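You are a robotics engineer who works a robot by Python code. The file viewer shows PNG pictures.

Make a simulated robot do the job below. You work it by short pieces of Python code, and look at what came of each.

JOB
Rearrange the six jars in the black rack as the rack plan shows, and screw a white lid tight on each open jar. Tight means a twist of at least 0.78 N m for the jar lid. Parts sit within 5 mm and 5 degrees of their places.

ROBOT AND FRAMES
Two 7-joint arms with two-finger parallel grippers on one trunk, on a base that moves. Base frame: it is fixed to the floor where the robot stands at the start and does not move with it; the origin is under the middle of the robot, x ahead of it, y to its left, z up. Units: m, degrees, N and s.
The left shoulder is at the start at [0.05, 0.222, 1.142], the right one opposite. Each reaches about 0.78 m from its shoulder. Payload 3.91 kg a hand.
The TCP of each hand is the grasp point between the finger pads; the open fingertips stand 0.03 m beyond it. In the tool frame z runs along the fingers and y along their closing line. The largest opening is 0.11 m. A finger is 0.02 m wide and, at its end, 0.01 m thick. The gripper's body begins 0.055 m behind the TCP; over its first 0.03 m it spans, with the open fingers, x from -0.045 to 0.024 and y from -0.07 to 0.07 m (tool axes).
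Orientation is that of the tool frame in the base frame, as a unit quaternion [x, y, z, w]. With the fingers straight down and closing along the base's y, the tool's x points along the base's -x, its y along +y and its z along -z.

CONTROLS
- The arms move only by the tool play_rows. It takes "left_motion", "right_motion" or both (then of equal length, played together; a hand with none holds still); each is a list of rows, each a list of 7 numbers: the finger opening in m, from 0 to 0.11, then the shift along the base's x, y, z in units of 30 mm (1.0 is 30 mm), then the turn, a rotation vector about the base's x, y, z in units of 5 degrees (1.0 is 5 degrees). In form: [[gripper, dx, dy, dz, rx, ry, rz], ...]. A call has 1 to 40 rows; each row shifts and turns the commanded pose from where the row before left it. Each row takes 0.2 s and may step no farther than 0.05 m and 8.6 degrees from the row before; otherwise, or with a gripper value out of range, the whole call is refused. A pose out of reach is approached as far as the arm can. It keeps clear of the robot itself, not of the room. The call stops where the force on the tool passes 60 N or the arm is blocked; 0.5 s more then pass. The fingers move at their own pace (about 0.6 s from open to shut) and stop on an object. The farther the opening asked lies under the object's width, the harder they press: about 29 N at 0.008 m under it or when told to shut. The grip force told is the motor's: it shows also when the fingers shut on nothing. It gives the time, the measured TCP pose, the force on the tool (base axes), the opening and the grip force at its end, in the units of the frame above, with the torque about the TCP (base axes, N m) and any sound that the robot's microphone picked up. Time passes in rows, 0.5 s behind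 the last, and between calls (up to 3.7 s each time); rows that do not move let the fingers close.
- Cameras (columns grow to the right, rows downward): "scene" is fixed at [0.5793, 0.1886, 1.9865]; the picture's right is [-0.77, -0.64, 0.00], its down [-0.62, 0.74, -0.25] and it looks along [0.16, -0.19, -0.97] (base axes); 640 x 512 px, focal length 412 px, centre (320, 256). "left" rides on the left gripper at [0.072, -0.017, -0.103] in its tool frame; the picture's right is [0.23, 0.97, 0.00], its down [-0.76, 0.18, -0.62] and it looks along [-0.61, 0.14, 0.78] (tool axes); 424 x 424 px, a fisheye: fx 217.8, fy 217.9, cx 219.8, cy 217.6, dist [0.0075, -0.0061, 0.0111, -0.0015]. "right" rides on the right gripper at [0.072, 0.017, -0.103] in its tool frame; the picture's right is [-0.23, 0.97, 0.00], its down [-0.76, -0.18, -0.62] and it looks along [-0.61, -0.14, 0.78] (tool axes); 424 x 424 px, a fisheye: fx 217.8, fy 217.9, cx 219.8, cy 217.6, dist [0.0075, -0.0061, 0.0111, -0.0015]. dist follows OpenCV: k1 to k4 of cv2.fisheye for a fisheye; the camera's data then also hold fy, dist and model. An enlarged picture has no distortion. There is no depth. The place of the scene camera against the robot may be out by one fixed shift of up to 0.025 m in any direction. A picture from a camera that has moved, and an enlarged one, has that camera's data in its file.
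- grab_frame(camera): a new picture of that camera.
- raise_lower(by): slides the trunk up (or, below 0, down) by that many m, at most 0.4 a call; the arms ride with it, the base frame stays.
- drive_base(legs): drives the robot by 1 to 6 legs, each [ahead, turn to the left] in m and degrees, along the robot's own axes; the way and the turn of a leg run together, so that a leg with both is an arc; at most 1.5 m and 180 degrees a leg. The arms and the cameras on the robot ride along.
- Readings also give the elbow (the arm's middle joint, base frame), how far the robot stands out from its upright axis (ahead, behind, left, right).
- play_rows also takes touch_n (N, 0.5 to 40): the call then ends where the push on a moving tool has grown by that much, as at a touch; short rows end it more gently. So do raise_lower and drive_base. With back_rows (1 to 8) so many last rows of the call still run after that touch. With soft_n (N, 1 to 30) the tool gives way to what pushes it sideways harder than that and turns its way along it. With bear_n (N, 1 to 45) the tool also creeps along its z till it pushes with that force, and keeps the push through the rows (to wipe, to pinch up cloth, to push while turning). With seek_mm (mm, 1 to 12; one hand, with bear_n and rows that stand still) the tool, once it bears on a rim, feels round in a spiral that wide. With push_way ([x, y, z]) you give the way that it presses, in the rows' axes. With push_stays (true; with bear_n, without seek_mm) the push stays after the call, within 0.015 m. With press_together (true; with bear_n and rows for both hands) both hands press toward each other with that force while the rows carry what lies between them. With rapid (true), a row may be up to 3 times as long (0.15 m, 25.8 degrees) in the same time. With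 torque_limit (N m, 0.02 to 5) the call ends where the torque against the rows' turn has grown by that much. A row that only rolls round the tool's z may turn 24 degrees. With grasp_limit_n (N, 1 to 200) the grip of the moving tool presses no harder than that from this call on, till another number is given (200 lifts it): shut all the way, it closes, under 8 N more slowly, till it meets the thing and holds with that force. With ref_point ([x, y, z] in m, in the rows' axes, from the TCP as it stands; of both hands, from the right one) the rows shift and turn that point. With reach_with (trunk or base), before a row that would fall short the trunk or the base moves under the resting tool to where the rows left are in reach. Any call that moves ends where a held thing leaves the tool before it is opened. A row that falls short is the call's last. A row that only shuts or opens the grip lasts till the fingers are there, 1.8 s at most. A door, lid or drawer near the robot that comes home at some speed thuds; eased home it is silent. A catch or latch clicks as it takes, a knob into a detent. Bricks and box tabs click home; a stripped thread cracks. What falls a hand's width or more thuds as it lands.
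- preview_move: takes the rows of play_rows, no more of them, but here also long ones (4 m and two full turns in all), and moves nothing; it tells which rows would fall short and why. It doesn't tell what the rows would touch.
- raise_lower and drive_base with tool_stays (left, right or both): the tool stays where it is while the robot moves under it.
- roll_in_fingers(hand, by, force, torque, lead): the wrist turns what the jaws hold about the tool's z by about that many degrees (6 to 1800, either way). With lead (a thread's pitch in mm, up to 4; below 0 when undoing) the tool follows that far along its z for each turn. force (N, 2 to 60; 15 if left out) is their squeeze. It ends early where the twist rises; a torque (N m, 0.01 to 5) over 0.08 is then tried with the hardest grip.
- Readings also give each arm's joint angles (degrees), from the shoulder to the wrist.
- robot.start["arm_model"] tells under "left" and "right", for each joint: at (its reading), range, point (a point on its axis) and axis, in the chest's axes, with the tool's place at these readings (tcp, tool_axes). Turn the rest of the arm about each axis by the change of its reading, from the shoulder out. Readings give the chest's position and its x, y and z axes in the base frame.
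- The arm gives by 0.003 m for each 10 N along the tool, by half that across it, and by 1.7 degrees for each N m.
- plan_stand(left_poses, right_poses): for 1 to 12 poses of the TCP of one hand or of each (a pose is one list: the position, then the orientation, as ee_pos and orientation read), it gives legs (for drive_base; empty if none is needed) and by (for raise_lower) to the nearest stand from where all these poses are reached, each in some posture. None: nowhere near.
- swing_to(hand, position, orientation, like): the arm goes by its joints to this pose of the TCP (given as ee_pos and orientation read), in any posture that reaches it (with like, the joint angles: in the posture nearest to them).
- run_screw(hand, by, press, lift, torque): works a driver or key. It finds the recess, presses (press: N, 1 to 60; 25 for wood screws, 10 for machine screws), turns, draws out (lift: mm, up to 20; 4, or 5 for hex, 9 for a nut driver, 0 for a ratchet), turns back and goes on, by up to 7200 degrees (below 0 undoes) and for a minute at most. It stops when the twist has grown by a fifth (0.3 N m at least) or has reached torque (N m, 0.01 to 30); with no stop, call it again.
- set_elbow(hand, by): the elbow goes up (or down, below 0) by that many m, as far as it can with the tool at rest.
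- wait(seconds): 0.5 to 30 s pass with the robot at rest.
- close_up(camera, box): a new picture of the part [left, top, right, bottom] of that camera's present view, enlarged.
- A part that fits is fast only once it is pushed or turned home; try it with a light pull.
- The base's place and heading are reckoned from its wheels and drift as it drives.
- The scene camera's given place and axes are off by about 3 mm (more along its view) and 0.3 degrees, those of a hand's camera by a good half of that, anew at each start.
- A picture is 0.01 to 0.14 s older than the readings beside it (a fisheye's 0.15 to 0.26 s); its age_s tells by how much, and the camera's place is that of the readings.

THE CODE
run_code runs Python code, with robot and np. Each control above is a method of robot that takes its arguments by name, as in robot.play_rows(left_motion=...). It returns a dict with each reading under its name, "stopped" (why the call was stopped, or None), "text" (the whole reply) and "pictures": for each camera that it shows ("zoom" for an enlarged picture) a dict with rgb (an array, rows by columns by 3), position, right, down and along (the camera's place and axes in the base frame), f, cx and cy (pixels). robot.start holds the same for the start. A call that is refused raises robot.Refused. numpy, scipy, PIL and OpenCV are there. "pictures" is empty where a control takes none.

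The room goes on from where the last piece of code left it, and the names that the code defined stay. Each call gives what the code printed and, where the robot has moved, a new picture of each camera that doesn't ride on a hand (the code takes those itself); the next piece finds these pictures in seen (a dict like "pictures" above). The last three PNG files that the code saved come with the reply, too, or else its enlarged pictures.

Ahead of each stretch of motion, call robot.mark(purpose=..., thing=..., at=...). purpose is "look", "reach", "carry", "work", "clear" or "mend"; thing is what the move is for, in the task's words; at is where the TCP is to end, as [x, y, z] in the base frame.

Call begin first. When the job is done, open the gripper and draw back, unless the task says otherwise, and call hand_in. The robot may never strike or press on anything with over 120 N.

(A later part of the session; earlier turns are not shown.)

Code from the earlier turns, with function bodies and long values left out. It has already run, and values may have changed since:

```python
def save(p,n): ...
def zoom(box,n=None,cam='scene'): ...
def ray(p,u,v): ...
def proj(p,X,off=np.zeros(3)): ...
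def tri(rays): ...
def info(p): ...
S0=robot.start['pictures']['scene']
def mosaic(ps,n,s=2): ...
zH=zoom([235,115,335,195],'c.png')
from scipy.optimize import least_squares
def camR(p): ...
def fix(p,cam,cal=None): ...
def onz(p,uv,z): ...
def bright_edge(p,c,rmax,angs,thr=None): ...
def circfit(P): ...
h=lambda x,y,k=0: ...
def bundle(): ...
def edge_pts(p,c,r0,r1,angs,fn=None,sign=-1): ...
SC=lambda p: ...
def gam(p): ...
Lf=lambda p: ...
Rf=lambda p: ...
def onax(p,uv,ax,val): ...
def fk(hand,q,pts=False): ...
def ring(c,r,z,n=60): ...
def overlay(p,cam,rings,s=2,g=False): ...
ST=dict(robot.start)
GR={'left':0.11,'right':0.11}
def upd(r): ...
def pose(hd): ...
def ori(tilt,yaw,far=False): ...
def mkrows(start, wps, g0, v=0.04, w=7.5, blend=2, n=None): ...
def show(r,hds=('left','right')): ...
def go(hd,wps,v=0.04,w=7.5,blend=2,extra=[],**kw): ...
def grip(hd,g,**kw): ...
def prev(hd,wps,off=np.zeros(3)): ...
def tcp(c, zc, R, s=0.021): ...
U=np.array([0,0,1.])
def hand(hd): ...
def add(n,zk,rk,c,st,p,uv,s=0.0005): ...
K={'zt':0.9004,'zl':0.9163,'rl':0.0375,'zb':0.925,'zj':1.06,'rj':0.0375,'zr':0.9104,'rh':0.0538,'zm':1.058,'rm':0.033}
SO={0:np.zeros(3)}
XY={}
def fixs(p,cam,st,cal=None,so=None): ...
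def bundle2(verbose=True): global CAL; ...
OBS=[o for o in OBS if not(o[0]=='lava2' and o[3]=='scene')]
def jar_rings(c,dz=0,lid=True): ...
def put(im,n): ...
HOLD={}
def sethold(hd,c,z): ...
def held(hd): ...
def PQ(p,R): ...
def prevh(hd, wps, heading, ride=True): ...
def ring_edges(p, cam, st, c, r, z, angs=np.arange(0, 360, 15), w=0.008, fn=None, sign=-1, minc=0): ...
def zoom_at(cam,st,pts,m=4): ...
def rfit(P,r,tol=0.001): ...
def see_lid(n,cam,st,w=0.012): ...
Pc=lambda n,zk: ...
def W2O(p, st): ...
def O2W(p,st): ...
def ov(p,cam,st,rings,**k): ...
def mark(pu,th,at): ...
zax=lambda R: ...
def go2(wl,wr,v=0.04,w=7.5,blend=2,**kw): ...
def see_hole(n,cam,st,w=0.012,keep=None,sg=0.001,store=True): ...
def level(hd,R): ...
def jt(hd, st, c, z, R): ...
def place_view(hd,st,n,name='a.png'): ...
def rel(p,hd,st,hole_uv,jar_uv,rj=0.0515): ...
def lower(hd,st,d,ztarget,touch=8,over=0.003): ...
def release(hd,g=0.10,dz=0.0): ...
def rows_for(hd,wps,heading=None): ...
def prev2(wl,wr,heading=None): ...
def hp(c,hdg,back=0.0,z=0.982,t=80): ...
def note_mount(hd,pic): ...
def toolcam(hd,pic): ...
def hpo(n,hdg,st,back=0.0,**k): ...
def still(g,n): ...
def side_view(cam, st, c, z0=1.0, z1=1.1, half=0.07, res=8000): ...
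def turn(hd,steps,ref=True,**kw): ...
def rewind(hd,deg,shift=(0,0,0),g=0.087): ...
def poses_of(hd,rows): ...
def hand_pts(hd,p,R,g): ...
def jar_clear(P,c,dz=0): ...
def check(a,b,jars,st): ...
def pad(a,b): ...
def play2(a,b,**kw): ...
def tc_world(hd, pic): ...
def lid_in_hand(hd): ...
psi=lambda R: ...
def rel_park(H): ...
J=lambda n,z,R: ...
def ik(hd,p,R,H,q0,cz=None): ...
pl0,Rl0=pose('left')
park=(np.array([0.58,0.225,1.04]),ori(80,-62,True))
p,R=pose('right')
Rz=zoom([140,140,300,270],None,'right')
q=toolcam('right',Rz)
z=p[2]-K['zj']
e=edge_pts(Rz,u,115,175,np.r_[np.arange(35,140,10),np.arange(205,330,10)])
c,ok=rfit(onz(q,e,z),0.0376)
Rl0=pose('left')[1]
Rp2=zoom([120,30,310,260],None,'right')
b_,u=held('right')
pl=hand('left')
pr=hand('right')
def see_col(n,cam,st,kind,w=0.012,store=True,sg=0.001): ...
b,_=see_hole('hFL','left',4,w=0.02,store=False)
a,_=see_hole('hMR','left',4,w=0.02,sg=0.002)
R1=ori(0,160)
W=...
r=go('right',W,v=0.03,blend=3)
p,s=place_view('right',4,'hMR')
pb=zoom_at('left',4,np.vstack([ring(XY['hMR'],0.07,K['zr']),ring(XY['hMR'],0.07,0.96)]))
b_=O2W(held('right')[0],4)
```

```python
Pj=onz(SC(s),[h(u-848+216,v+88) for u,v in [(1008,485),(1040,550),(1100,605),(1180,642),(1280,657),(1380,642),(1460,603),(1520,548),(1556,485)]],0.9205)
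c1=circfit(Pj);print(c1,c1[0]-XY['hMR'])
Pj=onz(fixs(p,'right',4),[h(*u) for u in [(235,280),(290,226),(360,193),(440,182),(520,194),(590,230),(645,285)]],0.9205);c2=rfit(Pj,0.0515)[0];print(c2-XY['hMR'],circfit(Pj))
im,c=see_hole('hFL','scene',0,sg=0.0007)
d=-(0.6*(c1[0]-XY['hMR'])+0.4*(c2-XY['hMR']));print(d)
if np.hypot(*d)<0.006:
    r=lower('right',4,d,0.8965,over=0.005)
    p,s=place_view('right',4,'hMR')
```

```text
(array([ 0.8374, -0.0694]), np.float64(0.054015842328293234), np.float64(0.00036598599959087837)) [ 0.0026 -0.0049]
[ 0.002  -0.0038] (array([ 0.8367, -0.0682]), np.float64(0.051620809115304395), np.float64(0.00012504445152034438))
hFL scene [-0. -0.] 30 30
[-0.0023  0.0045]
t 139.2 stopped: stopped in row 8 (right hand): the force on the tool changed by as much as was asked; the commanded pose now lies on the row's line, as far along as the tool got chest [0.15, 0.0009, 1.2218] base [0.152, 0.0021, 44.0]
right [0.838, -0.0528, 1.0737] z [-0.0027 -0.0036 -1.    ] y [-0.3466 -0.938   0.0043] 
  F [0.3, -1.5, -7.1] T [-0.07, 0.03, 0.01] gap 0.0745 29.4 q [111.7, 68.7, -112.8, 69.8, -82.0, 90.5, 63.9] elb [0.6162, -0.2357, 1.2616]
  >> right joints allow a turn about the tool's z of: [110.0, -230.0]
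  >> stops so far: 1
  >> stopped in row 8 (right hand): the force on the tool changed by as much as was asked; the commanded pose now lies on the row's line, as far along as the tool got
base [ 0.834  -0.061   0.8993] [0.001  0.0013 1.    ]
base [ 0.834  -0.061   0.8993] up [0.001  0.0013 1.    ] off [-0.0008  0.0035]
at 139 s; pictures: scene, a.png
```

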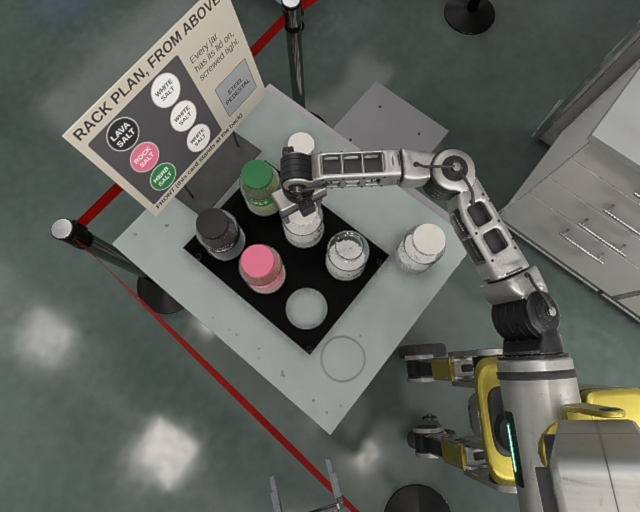

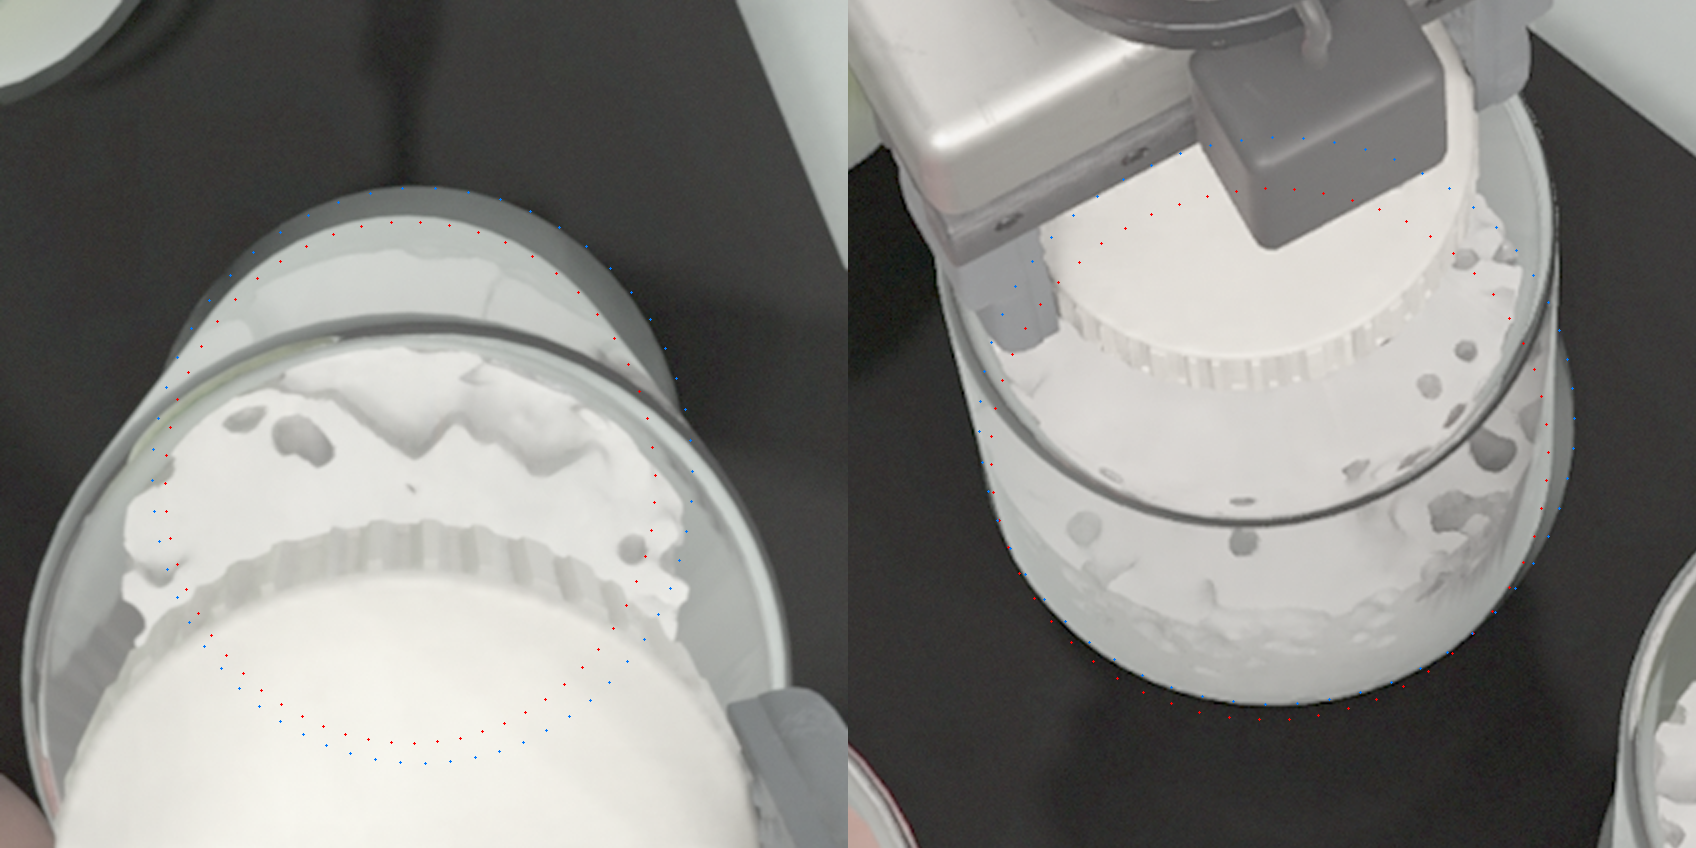

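```python
p0,R0=pose('right')
mark('clear','white salt jar',p0+0.04*U)
r=upd(robot.play_rows(right_motion=[[0.0,0,-0.001/0.03,-0.0015/0.03,0,0,0],[0.10,0,0,0,0,0,0]])); GR['right']=0.10; show(r,('right',))
RG=ori(32,0,True); g=W2O(tcp(XY['green'],K['zj']-0.0085,RG),4)
mark('reach','herb salt jar',g)
W=[(p0+0.038*U,R0),(g-0.045*zax(RG)+[-0.05,0,0.012],ori(22,-5,True)),(g-0.04*zax(RG),RG)]
prev('right',W)
r=go('right',W,v=0.035)
c,pg,e=see_col('green','right',4,'green'); note_mount('right',pg)
cg=rfit(onz(tc_world('right',pg),e,K['zj']),K['rj'])[0]; print(cg,W2O(np.r_[XY['green'],0],4),circfit(onz(tc_world('right',pg),e,K['zj'])))
Rp=zoom([120,50,310,260],None,'right'); put(ov(Rp,'right',4,jar_rings(XY['green'])),'a.png')
```

```text
t 140.5 stopped: None chest [0.15, 0.0009, 1.2216] base [0.1521, 0.0021, 44.0]
right [0.8348, -0.0527, 1.073] z [-0.0027 -0.0036 -1.    ] y [-0.3466 -0.938   0.0043] 
  F [0.4, 0.2, -0.2] T [0.03, -0.05, -0.01] gap 0.0995 0.1 q [111.3, 68.8, -112.8, 69.9, -82.1, 90.2, 63.9] elb [0.6135, -0.2355, 1.2606]
  >> right joints allow a turn about the tool's z of: [110.0, -230.0]
  >> stops so far: 1
every row is in reach
t 142.7 stopped: None chest [0.15, 0.0008, 1.2216] base [0.1521, 0.0021, 44.0]
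right [0.9508, -0.0557, 1.105] z [ 0.529   0.0011 -0.8486] y [ 0.0038 -1.      0.0011] 
  F [0.4, -0.3, 1.4] T [0.0, 0.03, 0.03] gap 0.0995 0.2 q [110.0, 66.9, -111.5, 64.4, -103.4, 66.6, 44.2] elb [0.6167, -0.2244, 1.2594]
  >> right joints allow a turn about the tool's z of: [130.0, -210.0]
  >> stops so far: 1
green right [0.0033 0.0004] 19 19
[ 0.9842 -0.0523] [ 0.981  -0.0522  0.    ] (array([ 0.984 , -0.0525]), np.float64(0.03785547689703438), np.float64(0.00010911321583198985))
at 143 s; pictures: scene, a.png
```

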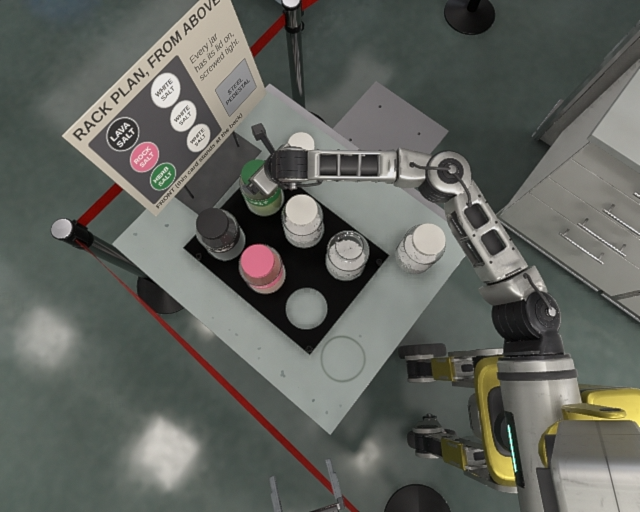

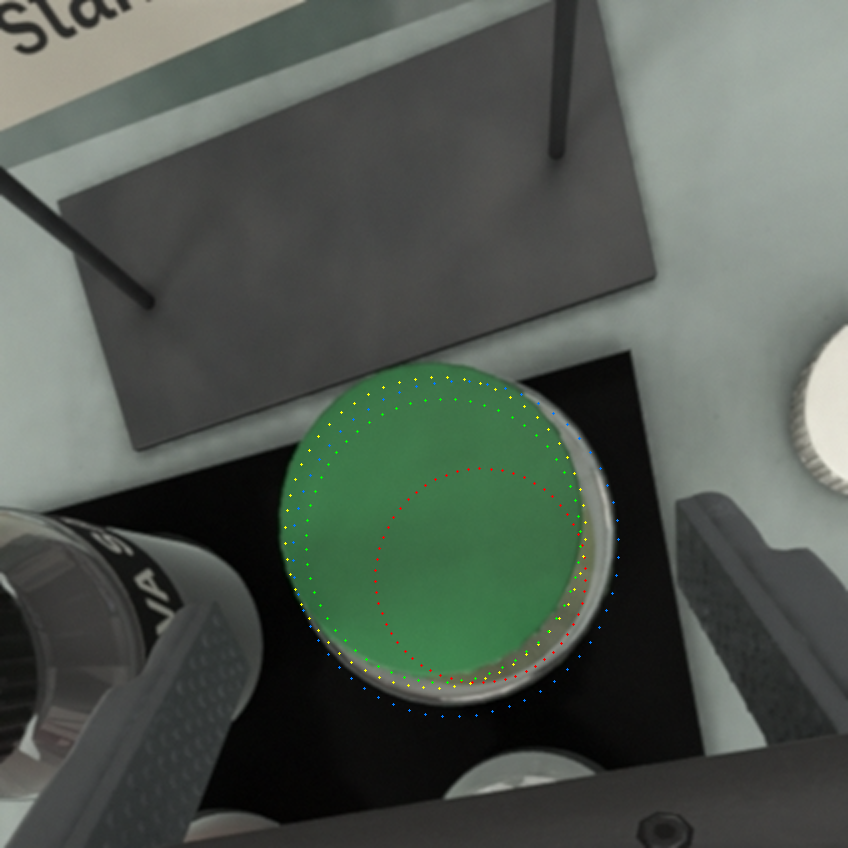

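```python
add('rBR','zr',None,'scene',0,zH,(192,287),0.0008); add('rBR','zr',None,'right',4,Rp,h(630,350),0.001)
see_lid('lidC','right',4)
bundle2(False);print(SO[4],XY['green'],W2O(np.r_[XY['green'],0],4))
g=tcp([0.9838,-0.0524],K['zj']-0.009,RG)
mark('reach','herb salt jar',g)
r=go('right',[(g,RG)],v=0.02)
r=grip('right',0.0)
c,pg,e=see_col('green','right',4,'green',store=False); note_mount('right',pg)
cg=rfit(onz(tc_world('right',pg),e,K['zj']),K['rj'])[0]; print(cg)
sethold('right',cg,K['zt']); print(HOLD['right'],held('right'))
Rp=zoom([120,50,310,260],None,'right'); mosaic([Rp],'a.png',1)
BRgrasp=pose('right')
```

```text
lidC right [0.0058 0.0009] 24 24
cost 122.2 1006 bad [('cFL', 'left', 1.8), ('boltFL', 'left', 1.8)]
[-0.002  -0.0071 -0.03  ] [ 0.9802 -0.0635] [ 0.9839 -0.0509  0.    ]
t 144.2 stopped: None chest [0.1499, 0.0008, 1.2216] base [0.1521, 0.0021, 44.0]
right [0.973, -0.0495, 1.0714] z [ 0.529   0.003  -0.8486] y [ 0.0044 -1.     -0.0008] 
  F [0.7, -1.0, -0.7] T [0.04, -0.02, 0.0] gap 0.0995 0.1 q [103.0, 62.2, -111.1, 55.0, -100.0, 60.3, 41.2] elb [0.6268, -0.2008, 1.252]
  >> right joints allow a turn about the tool's z of: [130.0, -210.0]
  >> stops so far: 1
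t 145.2 stopped: None chest [0.15, 0.0008, 1.2216] base [0.152, 0.0021, 44.0]
right [0.973, -0.0499, 1.0713] z [ 0.529   0.003  -0.8486] y [ 0.0044 -1.     -0.0008] 
  F [1.1, -1.0, 0.6] T [-0.02, 0.05, -0.01] gap 0.0753 29.3 q [103.0, 62.2, -111.1, 55.1, -100.1, 60.3, 41.4] elb [0.6268, -0.2021, 1.252]
  >> left_mean force: [-0.12, -0.11, 0.19]
  >> right_mean force: [0.61, -0.63, 0.02]
  >> right joints allow a turn about the tool's z of: [130.0, -210.0]
  >> stops so far: 1
green right [-0.003   0.0005] 18 19
[ 0.9803 -0.0483]
(array([-0.0846,  0.    ,  0.1495]), array([ 0.529 , -0.0008, -0.8486])) (array([ 0.9803, -0.0497,  0.8997]), array([-0.,  0.,  1.]))
at 145 s; pictures: scene, a.png
```

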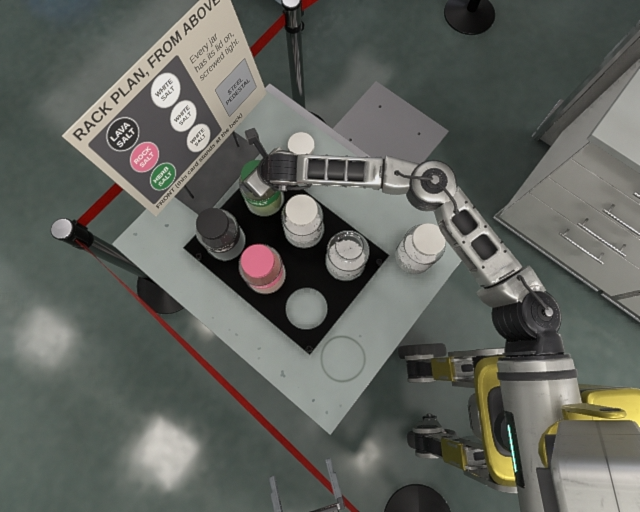

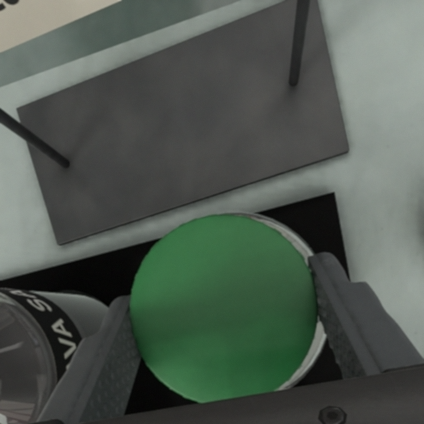

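```python
p0,R0=pose('right')
W=[(p0+0.15*U,R0),(p0+[-0.015,0.01,0.187],R0),jt('right',4,(0.84,0.02),1.092,RG),jt('right',4,(0.715,0.085),1.088,RG),jt('right',4,XY['hFL']+[0.002,0],1.05,RG),jt('right',4,XY['hFL'],0.919,RG)]
prev('right',W)
mark('carry','herb salt jar',jt('right',4,XY['hFL'],K['zt'],RG)[0])
r=go('right',W,v=0.032,blend=3)
p,s=place_view('right',4,'hFL')
def left_view(n,st):
    pb=zoom_at('left',st,np.vstack([ring(XY[n],0.07,K['zr']),ring(XY[n],0.07,0.95)])); b_=O2W(held('right')[0],st); put(ov(pb,'left',st,[ring(b_,0.0515,b_[2]+0.001),ring(XY[n],K['rh'],K['zr'])],g=True),'b.png'); return pb
pb=left_view('hFL',4)
```

```text
every row is in reach
t 151.2 stopped: None chest [0.1512, -0.0006, 1.2217] base [0.152, 0.0021, 44.0]
right [0.6817, 0.1028, 1.0893] z [ 0.5306 -0.0049 -0.8476] y [-0.0049 -1.      0.0027] 
  F [0.2, -0.1, -9.6] T [0.0, 0.08, -0.01] gap 0.0753 28.8 q [117.5, 55.6, -116.6, 118.8, -109.4, 88.2, 106.2] elb [0.6215, -0.1804, 1.296]
  >> right joints allow a turn about the tool's z of: [70.0, -280.0]
  >> stops so far: 1
base [0.6904 0.0985 0.9177] up [-0.0019  0.0036  1.    ] off [0.0004 0.0009]
at 151 s; pictures: scene, a.png, b.png
```

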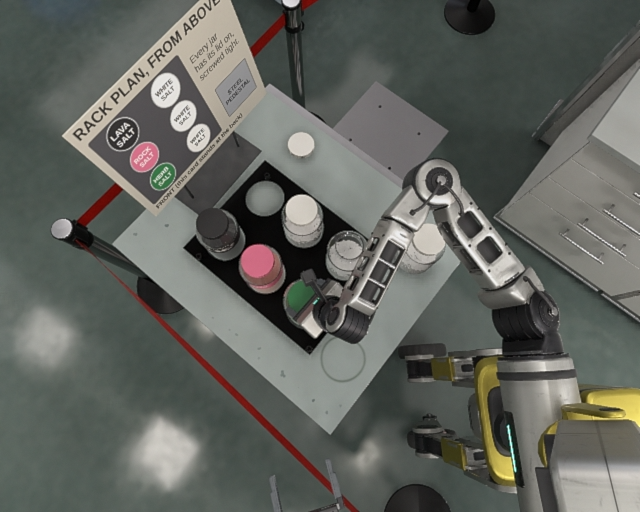

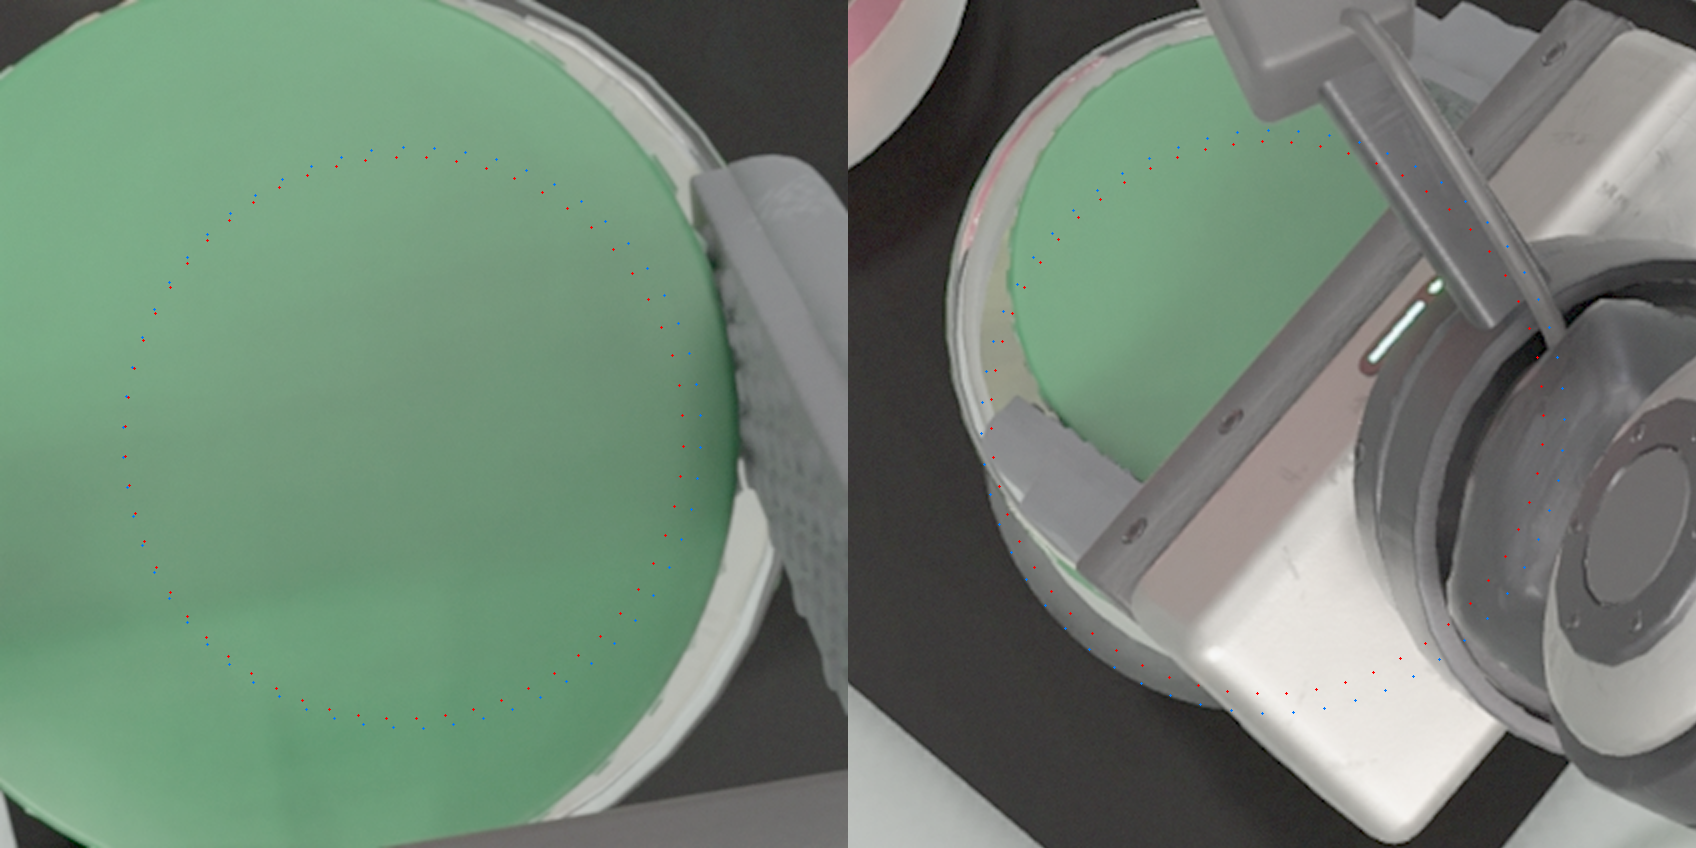

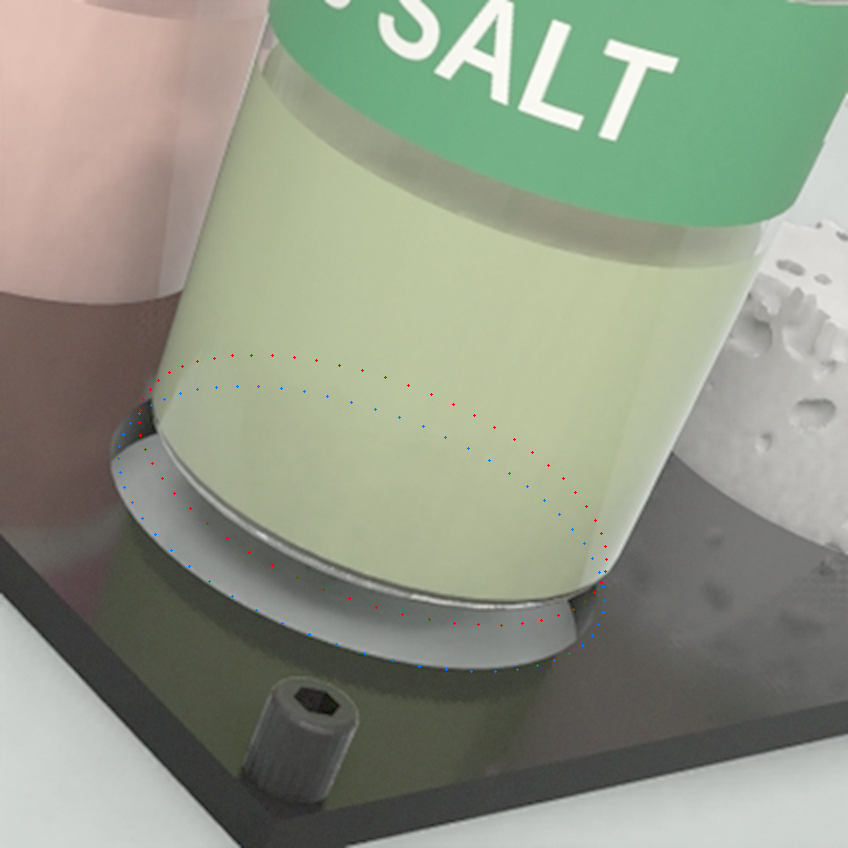

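```python
hs=lambda L:[h(u-848+216,v+88) for u,v in L]
Pj=onz(SC(s),hs([(1003,503),(1040,566),(1090,617),(1140,650),(1170,662)]),0.921); s1=least_squares(lambda c:np.hypot(*(Pj[:,:2]-c).T)-0.051,XY['hFL']).x; print('base',s1-XY['hFL'])
Pl=onz(SC(s),hs([(1205,36),(1150,48),(1090,92),(1040,160),(1013,250),(1020,340),(1060,425),(1130,478)]),K['zj']+0.019); print('lid',rfit(Pl,0.0376)[0]-XY['hFL'],circfit(Pl))
im,cylL,rtL,qL=side_view('left',4,XY['hFL'],z0=0.88,z1=0.98); put(im,'a.png'); print(rtL)
XY['hBR']=XY['hMR']+(XY['hMR']-XY['hFR']); im,c=see_hole('hBR','scene',0,sg=0.0007)
```

```text
base [ 0.0029 -0.0008]
lid [ 0.0008 -0.0018] (array([0.69  , 0.0953]), np.float64(0.03847008953575399), np.float64(0.0003759190325479801))
[-0.7666 -0.6422  0.    ]
hBR scene [0.0004 0.0002] 30 30
at 151 s; pictures: a.png
```

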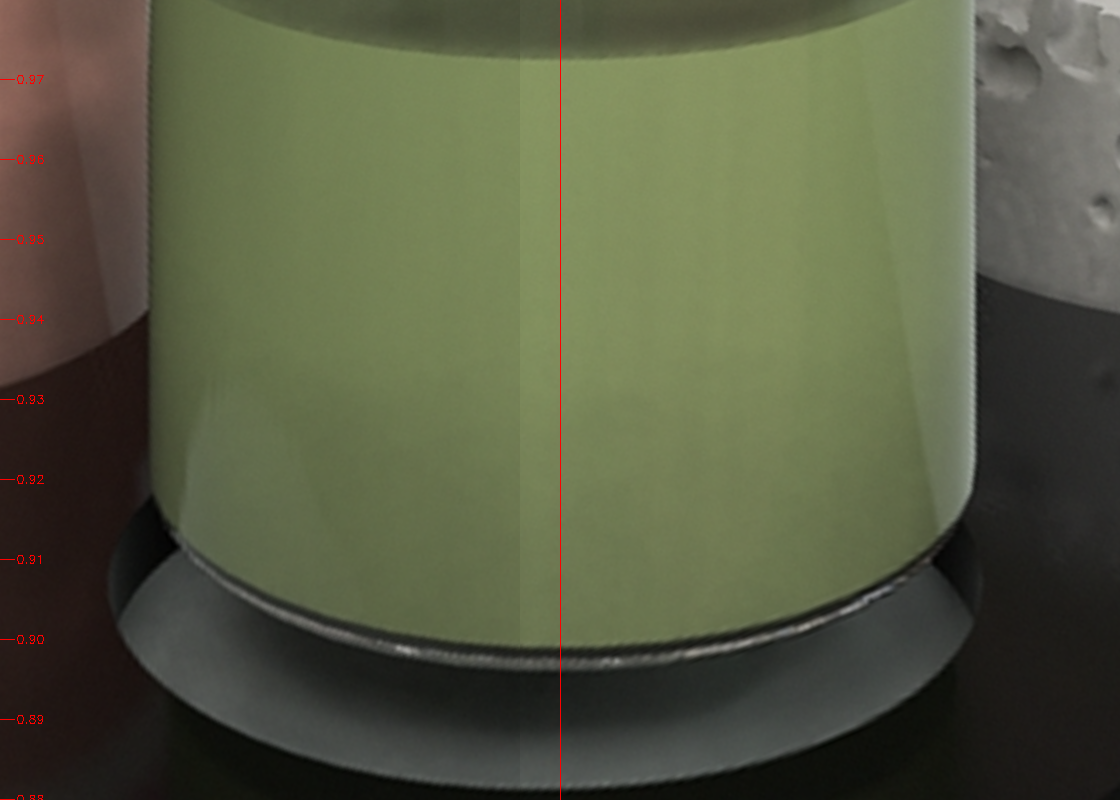

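```python
r=lower('right',4,(0.0008,0.0016),0.897,over=0.005)
im,cylL,rtL,qL=side_view('left',4,XY['hFL'],z0=0.88,z1=0.98); put(im,'a.png')
XY['w3c']=XY['w3'].copy(); c,pw,e=see_col('w3c','scene',0,'white'); XY['w3c']=c
```

```text
t 153.3 stopped: stopped in row 8 (right hand): the force on the tool changed by as much as was asked; the commanded pose now lies on the row's line, as far along as the tool got chest [0.151, -0.0006, 1.2216] base [0.152, 0.0021, 44.0]
right [0.6808, 0.1038, 1.0699] z [ 0.5306 -0.003  -0.8476] y [-0.0044 -1.      0.0008] 
  F [-0.7, 0.0, -8.3] T [0.08, 0.07, 0.01] gap 0.0753 28.6 q [114.7, 55.3, -117.2, 119.1, -111.9, 86.8, 108.1] elb [0.6266, -0.176, 1.287]
  >> right joints allow a turn about the tool's z of: [70.0, -280.0]
  >> stops so far: 1
  >> stopped in row 8 (right hand): the force on the tool changed by as much as was asked; the commanded pose now lies on the row's line, as far along as the tool got
base [0.6896 0.0999 0.8983] [-0.0019  0.0016  1.    ]
w3c scene [0.0062 0.0069] 6 19
at 153 s; pictures: scene, a.png
```

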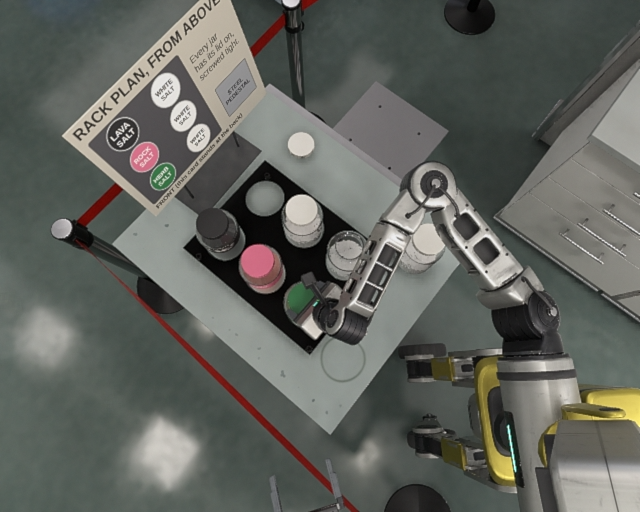

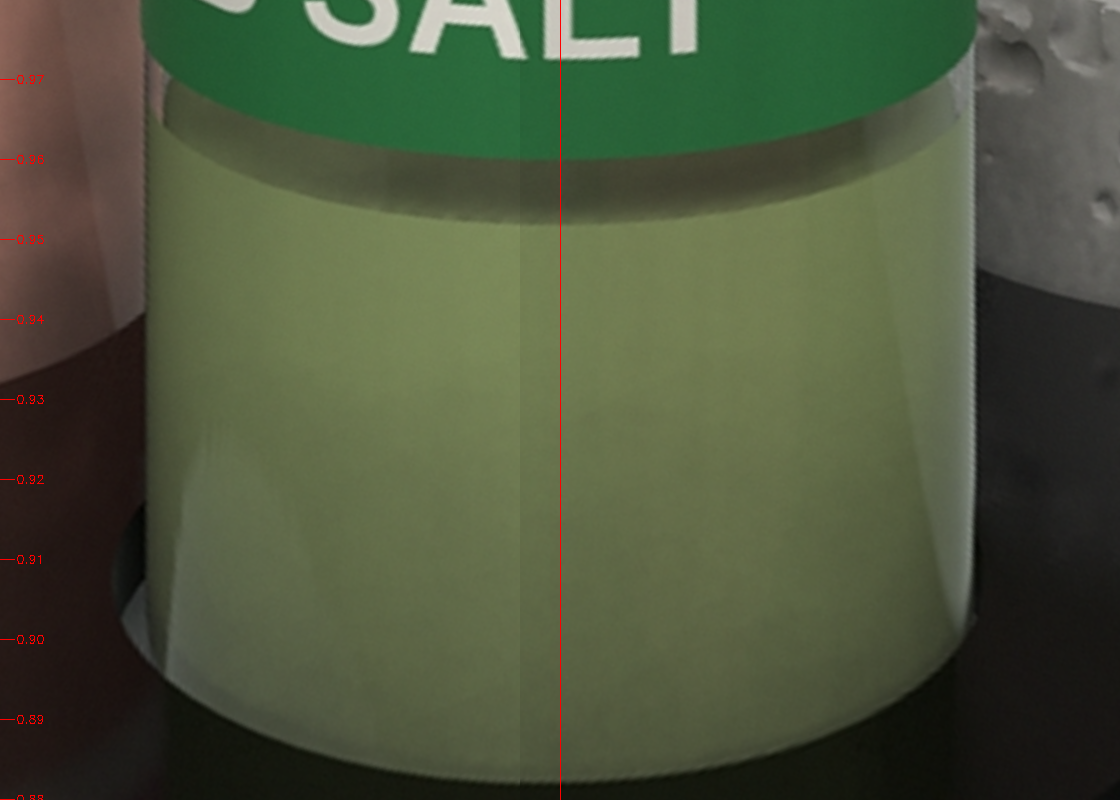

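```python
OBS=[o for o in OBS if o[0]!='w3c']; XY['w3c']=XY['w3'].copy()
p0,R0=pose('right')
mark('clear','herb salt jar',p0-0.04*zax(R0))
r=upd(robot.play_rows(right_motion=[[0.0,0.0006/0.03,0.0004/0.03,-0.0018/0.03,0,0,0],[0.10,0,0,0,0,0,0]])); GR['right']=0.10; show(r,('right',))
R3=ori(32,122,True); g=W2O(tcp(XY['w3'],K['zj']-0.009,R3),4)
W=[(p0-0.02*zax(R0)+0.03*U,R0),J((0.665,-0.04),1.115,ori(32,50,True)),J((0.605,-0.18),1.11,ori(32,100,True)),(g-0.04*zax(R3),R3)]
b=mkrows(pose('right'),W,0.10,0.04,7.5,2); check(still(0.11,len(b)),b,['hFL','hFR','hML','hMR','w3'],4)
```

```text
t 154.6 stopped: None chest [0.1495, -0.0002, 1.2214] base [0.1521, 0.0021, 44.0]
right [0.6808, 0.1053, 1.0677] z [ 0.529  -0.0055 -0.8486] y [-0.0069 -1.      0.0022] 
  F [0.0, -1.2, -0.3] T [-0.02, 0.0, 0.01] gap 0.1005 0.0 q [114.3, 55.3, -117.3, 118.9, -112.2, 86.6, 108.1] elb [0.6257, -0.1734, 1.2881]
  >> right joints allow a turn about the tool's z of: [70.0, -280.0]
  >> stops so far: 1
hand-hand [0.25 0.26 0.27 0.29 0.31 0.32 0.34 0.36 0.37 0.39 0.4  0.42 0.44 0.46
 0.49 0.51 0.53 0.53 0.53 0.53]
hFL L 0.288 R 0.009 | hFR L 0.414 R 0.031 | hML L 0.403 R 0.094 | hMR L 0.505 R 0.095 | w3 L 0.485 R 0.018 | 
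min z 1.0044986608516984 1.0490230401696532
every row is in reach
at 155 s; pictures: scene
```

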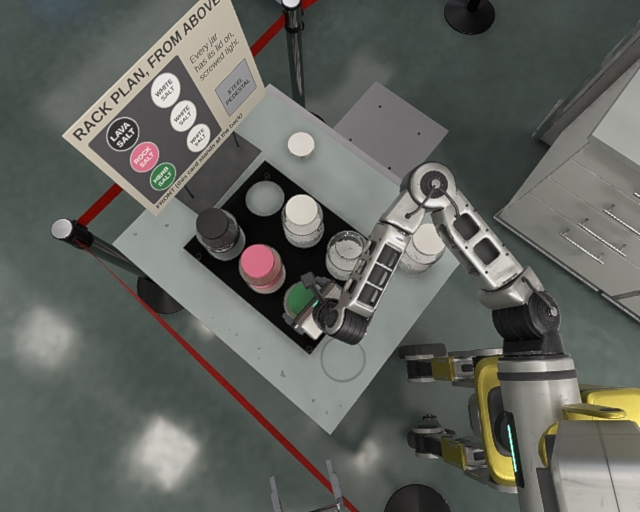

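```python
mark('reach','white salt jar',g)
r=go('right',W)
c,pg,e=see_col('w3c','right',4,'white',store=False); note_mount('right',pg)
e=ring_edges(pg,'right',4,c,K['rj'],K['zj'],w=0.006,fn=lambda im:im[:,:,0]); P=onz(tc_world('right',pg),e,K['zj']); cg,ok=rfit(P,K['rj']); print(cg,ok.sum(),W2O(np.r_[XY['w3'],0],4),circfit(P[ok]))
Rp=zoom([120,50,310,260],None,'right'); put(ov(Rp,'right',4,jar_rings(XY['w3'])),'a.png')
```

```text
t 159.1 stopped: None chest [0.1495, -0.0002, 1.2216] base [0.1521, 0.0021, 44.0]
right [0.5821, -0.227, 1.1045] z [-0.2896  0.4494 -0.8451] y [ 0.8451  0.5346 -0.0053] 
  F [-0.6, -1.0, 0.1] T [0.0, -0.01, 0.02] gap 0.1005 0.0 q [105.0, 130.6, -86.1, 113.7, -58.9, 108.4, -84.9] elb [0.3804, -0.4166, 1.1746]
  >> right joints allow a turn about the tool's z of: [310.0, -90.0]
  >> stops so far: 1
w3c right [-0.0018  0.0044] 15 19
[ 0.561  -0.1945] 20 [ 0.564  -0.1994  0.    ] (array([ 0.561 , -0.1947]), np.float64(0.03802097889898761), np.float64(0.00012071483123159247))
at 159 s; pictures: scene, a.png
```

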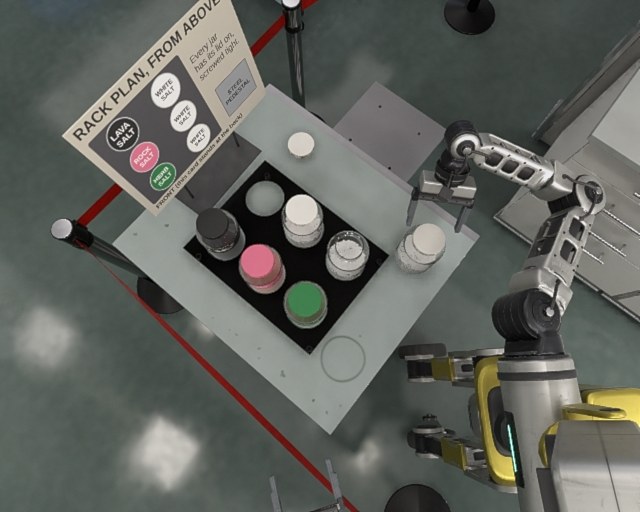

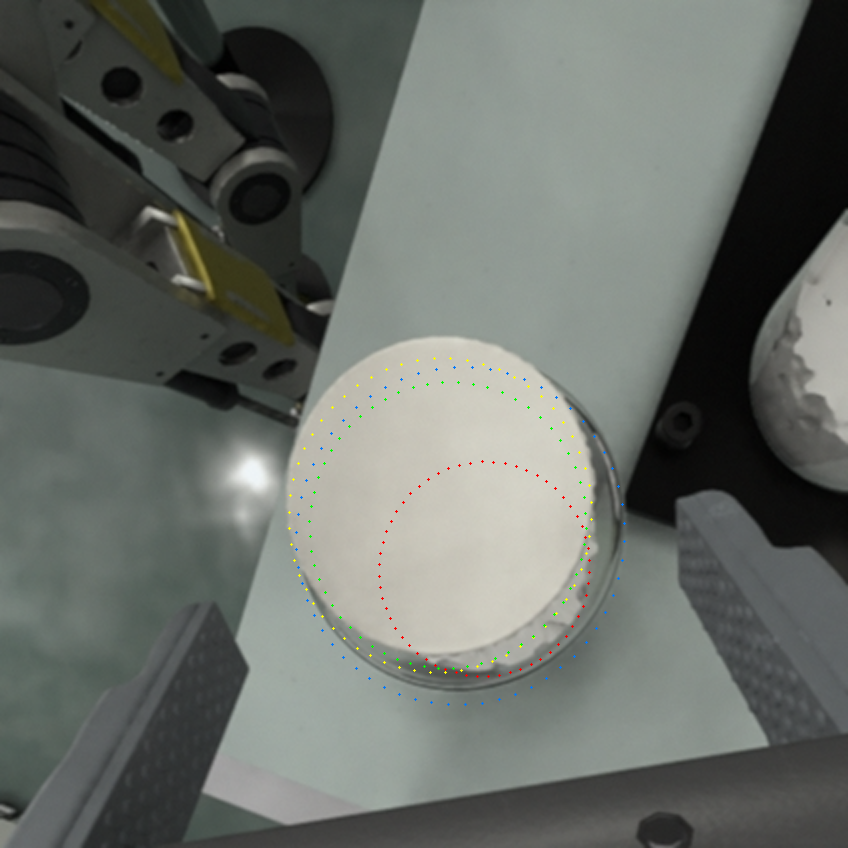

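```python
c,pw,e=see_col('w3c','scene',0,'white',w=0.008,store=False); XY['w3c']=c; cs=W2O(np.r_[c,0],4)[:2]; print(cs,cg)
g=tcp(0.6*cs+0.4*cg,K['zj']-0.009,R3)
mark('reach','white salt jar',g)
r=go('right',[(g,R3)],v=0.02)
r=grip('right',0.0)
c,pg,e=see_col('w3c','right',4,'white',store=False); note_mount('right',pg)
P=onz(tc_world('right',pg),e,K['zj']); cg,ok=rfit(P,K['rj']); print(cg,ok.sum(),circfit(P[ok]))
sethold('right',cg,K['zt']); print(HOLD['right'],held('right'))
Rp=zoom([120,50,310,260],None,'right'); put(overlay(Rp,'right',jar_rings(held('right')[0])),'a.png')
p0,R0=pose('right'); RE=ori(32,5,True)
W=[(p0+0.035*U,R0),jt('right',4,(0.62,-0.215),0.945,ori(32,102,True)),jt('right',4,(0.76,-0.205),0.947,ori(32,60,True)),jt('right',4,(0.90,-0.195),0.947,ori(32,25,True)),jt('right',4,(0.96,-0.16),0.945,ori(32,12,True)),jt('right',4,(0.978,-0.10),0.94,RE),jt('right',4,XY['hBR'],0.932,RE),jt('right',4,XY['hBR'],0.918,RE)]
b=mkrows(pose('right'),W,0.0,0.03,6,3); print(len(b)); check(still(0.11,len(b)),b,['hFR','hMR'],4)
```

```text
w3c scene [0.0022 0.0005] 17 19
[ 0.5662 -0.1988] [ 0.561  -0.1945]
t 160.6 stopped: None chest [0.1493, -0.0002, 1.2207] base [0.1521, 0.0021, 44.0]
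right [0.5704, -0.21, 1.0713] z [-0.2809  0.4497 -0.8479] y [0.8471 0.5314 0.0013] 
  F [0.0, -0.2, -0.2] T [0.0, -0.04, -0.01] gap 0.1005 0.0 q [96.4, 133.0, -89.6, 119.2, -59.1, 96.5, -88.1] elb [0.3628, -0.4209, 1.2015]
  >> right joints allow a turn about the tool's z of: [320.0, -90.0]
  >> stops so far: 1
t 161.9 stopped: None chest [0.1494, -0.0002, 1.2207] base [0.1521, 0.0021, 44.0]
right [0.5707, -0.21, 1.0712] z [-0.2809  0.4497 -0.8479] y [0.8471 0.5314 0.0013] 
  F [0.6, -0.3, 0.3] T [0.02, 0.01, 0.0] gap 0.074 28.6 q [96.4, 132.9, -89.6, 119.1, -59.2, 96.5, -88.2] elb [0.3628, -0.4209, 1.2015]
  >> left_mean force: [0.24, -0.06, -0.18]
  >> right_mean force: [0.11, -0.22, 0.14]
  >> right joints allow a turn about the tool's z of: [320.0, -90.0]
  >> stops so far: 1
w3c right [-0.0056  0.004 ] 15 19
[ 0.5603 -0.1955] 15 (array([ 0.5608, -0.1955]), np.float64(0.037966819962095756), np.float64(0.00014054044313502938))
(array([-0.0759,  0.    ,  0.1548]), array([ 0.5302,  0.0013, -0.8479])) (array([ 0.5614, -0.1948,  0.8997]), array([ 0., -0.,  1.]))
27
hand-hand [0.51 0.51 0.52 0.54 0.55 0.56 0.56 0.56 0.56 0.56 0.56 0.57 0.57 0.58
 0.59 0.61 0.61 0.62 0.62 0.62 0.62 0.61 0.6  0.58 0.57 0.56 0.56]
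hFR L 0.414 R 0.082 | hMR L 0.505 R 0.061 | 
min z 1.0045986608516984 1.047238115811087
every row is in reach
at 162 s; pictures: scene, a.png
```

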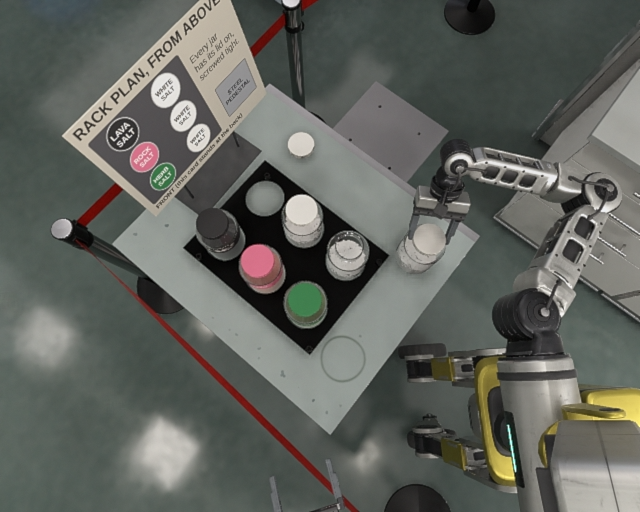

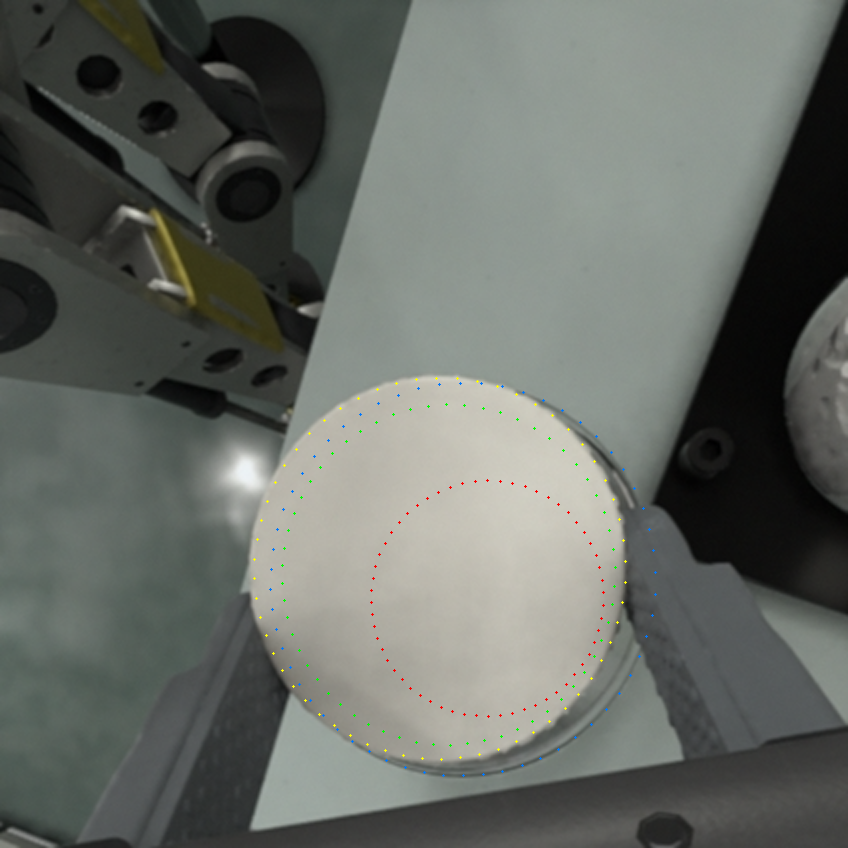

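```python
mark('carry','white salt jar',jt('right',4,XY['hBR'],K['zt'],RE)[0])
r=go('right',[(p0+0.02*U,R0)],v=0.012,blend=1)
Rp2=zoom([120,50,310,260],None,'right')
im,cylL,rtL,qL=side_view('left',4,XY['w3c'],z0=0.89,z1=1.10,half=0.09,res=4000)
put(np.hstack([np.vstack([Rp['rgb'],Rp2['rgb']])[:im.shape[0]],im]).astype(np.uint8),'a.png')
```

```text
t 162.9 stopped: None chest [0.1498, -0.0004, 1.2207] base [0.1521, 0.0021, 44.0]
right [0.5691, -0.2101, 1.0917] z [-0.2778  0.4478 -0.8499] y [0.8469 0.5318 0.0034] 
  F [0.0, 0.7, -8.1] T [-0.12, -0.09, -0.02] gap 0.074 28.7 q [95.7, 132.5, -85.0, 119.3, -56.7, 99.0, -86.0] elb [0.3653, -0.4216, 1.2032]
  >> right joints allow a turn about the tool's z of: [300.0, -90.0]
  >> stops so far: 1
at 163 s; pictures: scene, a.png
```

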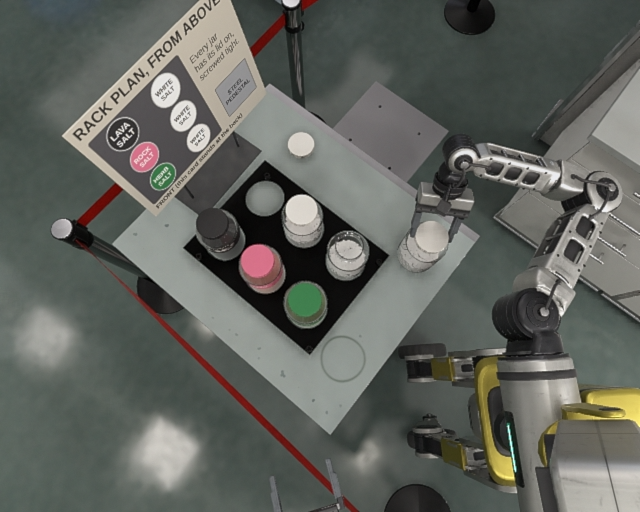

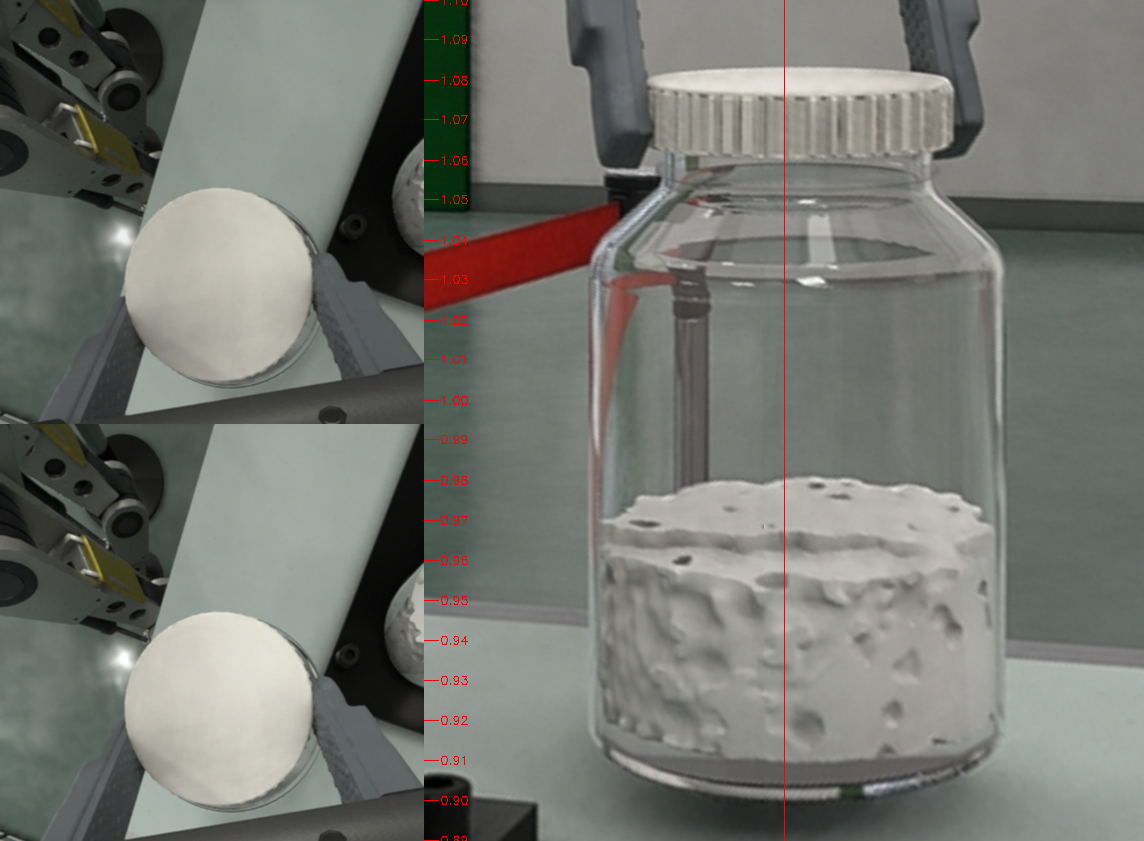

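```python
print(onz(SC(S0),(267,175),0.925))
W=[(p0+0.036*U,R0),jt('right',4,(0.62,-0.215),0.946,ori(32,102,True)),jt('right',4,(0.76,-0.208),0.949,ori(32,60,True)),jt('right',4,(0.90,-0.197),0.949,ori(32,25,True)),jt('right',4,(0.96,-0.16),0.947,ori(32,12,True)),jt('right',4,(0.978,-0.10),0.943,RE),jt('right',4,XY['hBR'],0.934,RE),jt('right',4,XY['hBR'],0.918,RE)]
r=go('right',W,v=0.028,w=6,blend=3)
p,s=place_view('right',4,'hBR')
```

```text
[[ 1.0142 -0.1148  0.925 ]]
t 169.5 stopped: None chest [0.1506, 0.001, 1.2227] base [0.152, 0.0021, 44.0]
right [0.967, -0.0504, 1.0885] z [ 0.5271  0.045  -0.8486] y [ 0.0834 -0.9965 -0.0011] 
  F [-0.3, 0.2, -8.3] T [0.01, 0.17, 0.0] gap 0.074 29.5 q [82.7, 64.7, -71.1, 58.3, -116.1, 71.5, 33.1] elb [0.6235, -0.2123, 1.2106]
  >> right joints allow a turn about the tool's z of: [140.0, -200.0]
  >> stops so far: 1
base [ 0.9809 -0.0613  0.917 ] up [ 0.0016 -0.0022  1.    ] off [0.0016 0.0024]
at 169 s; pictures: scene, a.png
```

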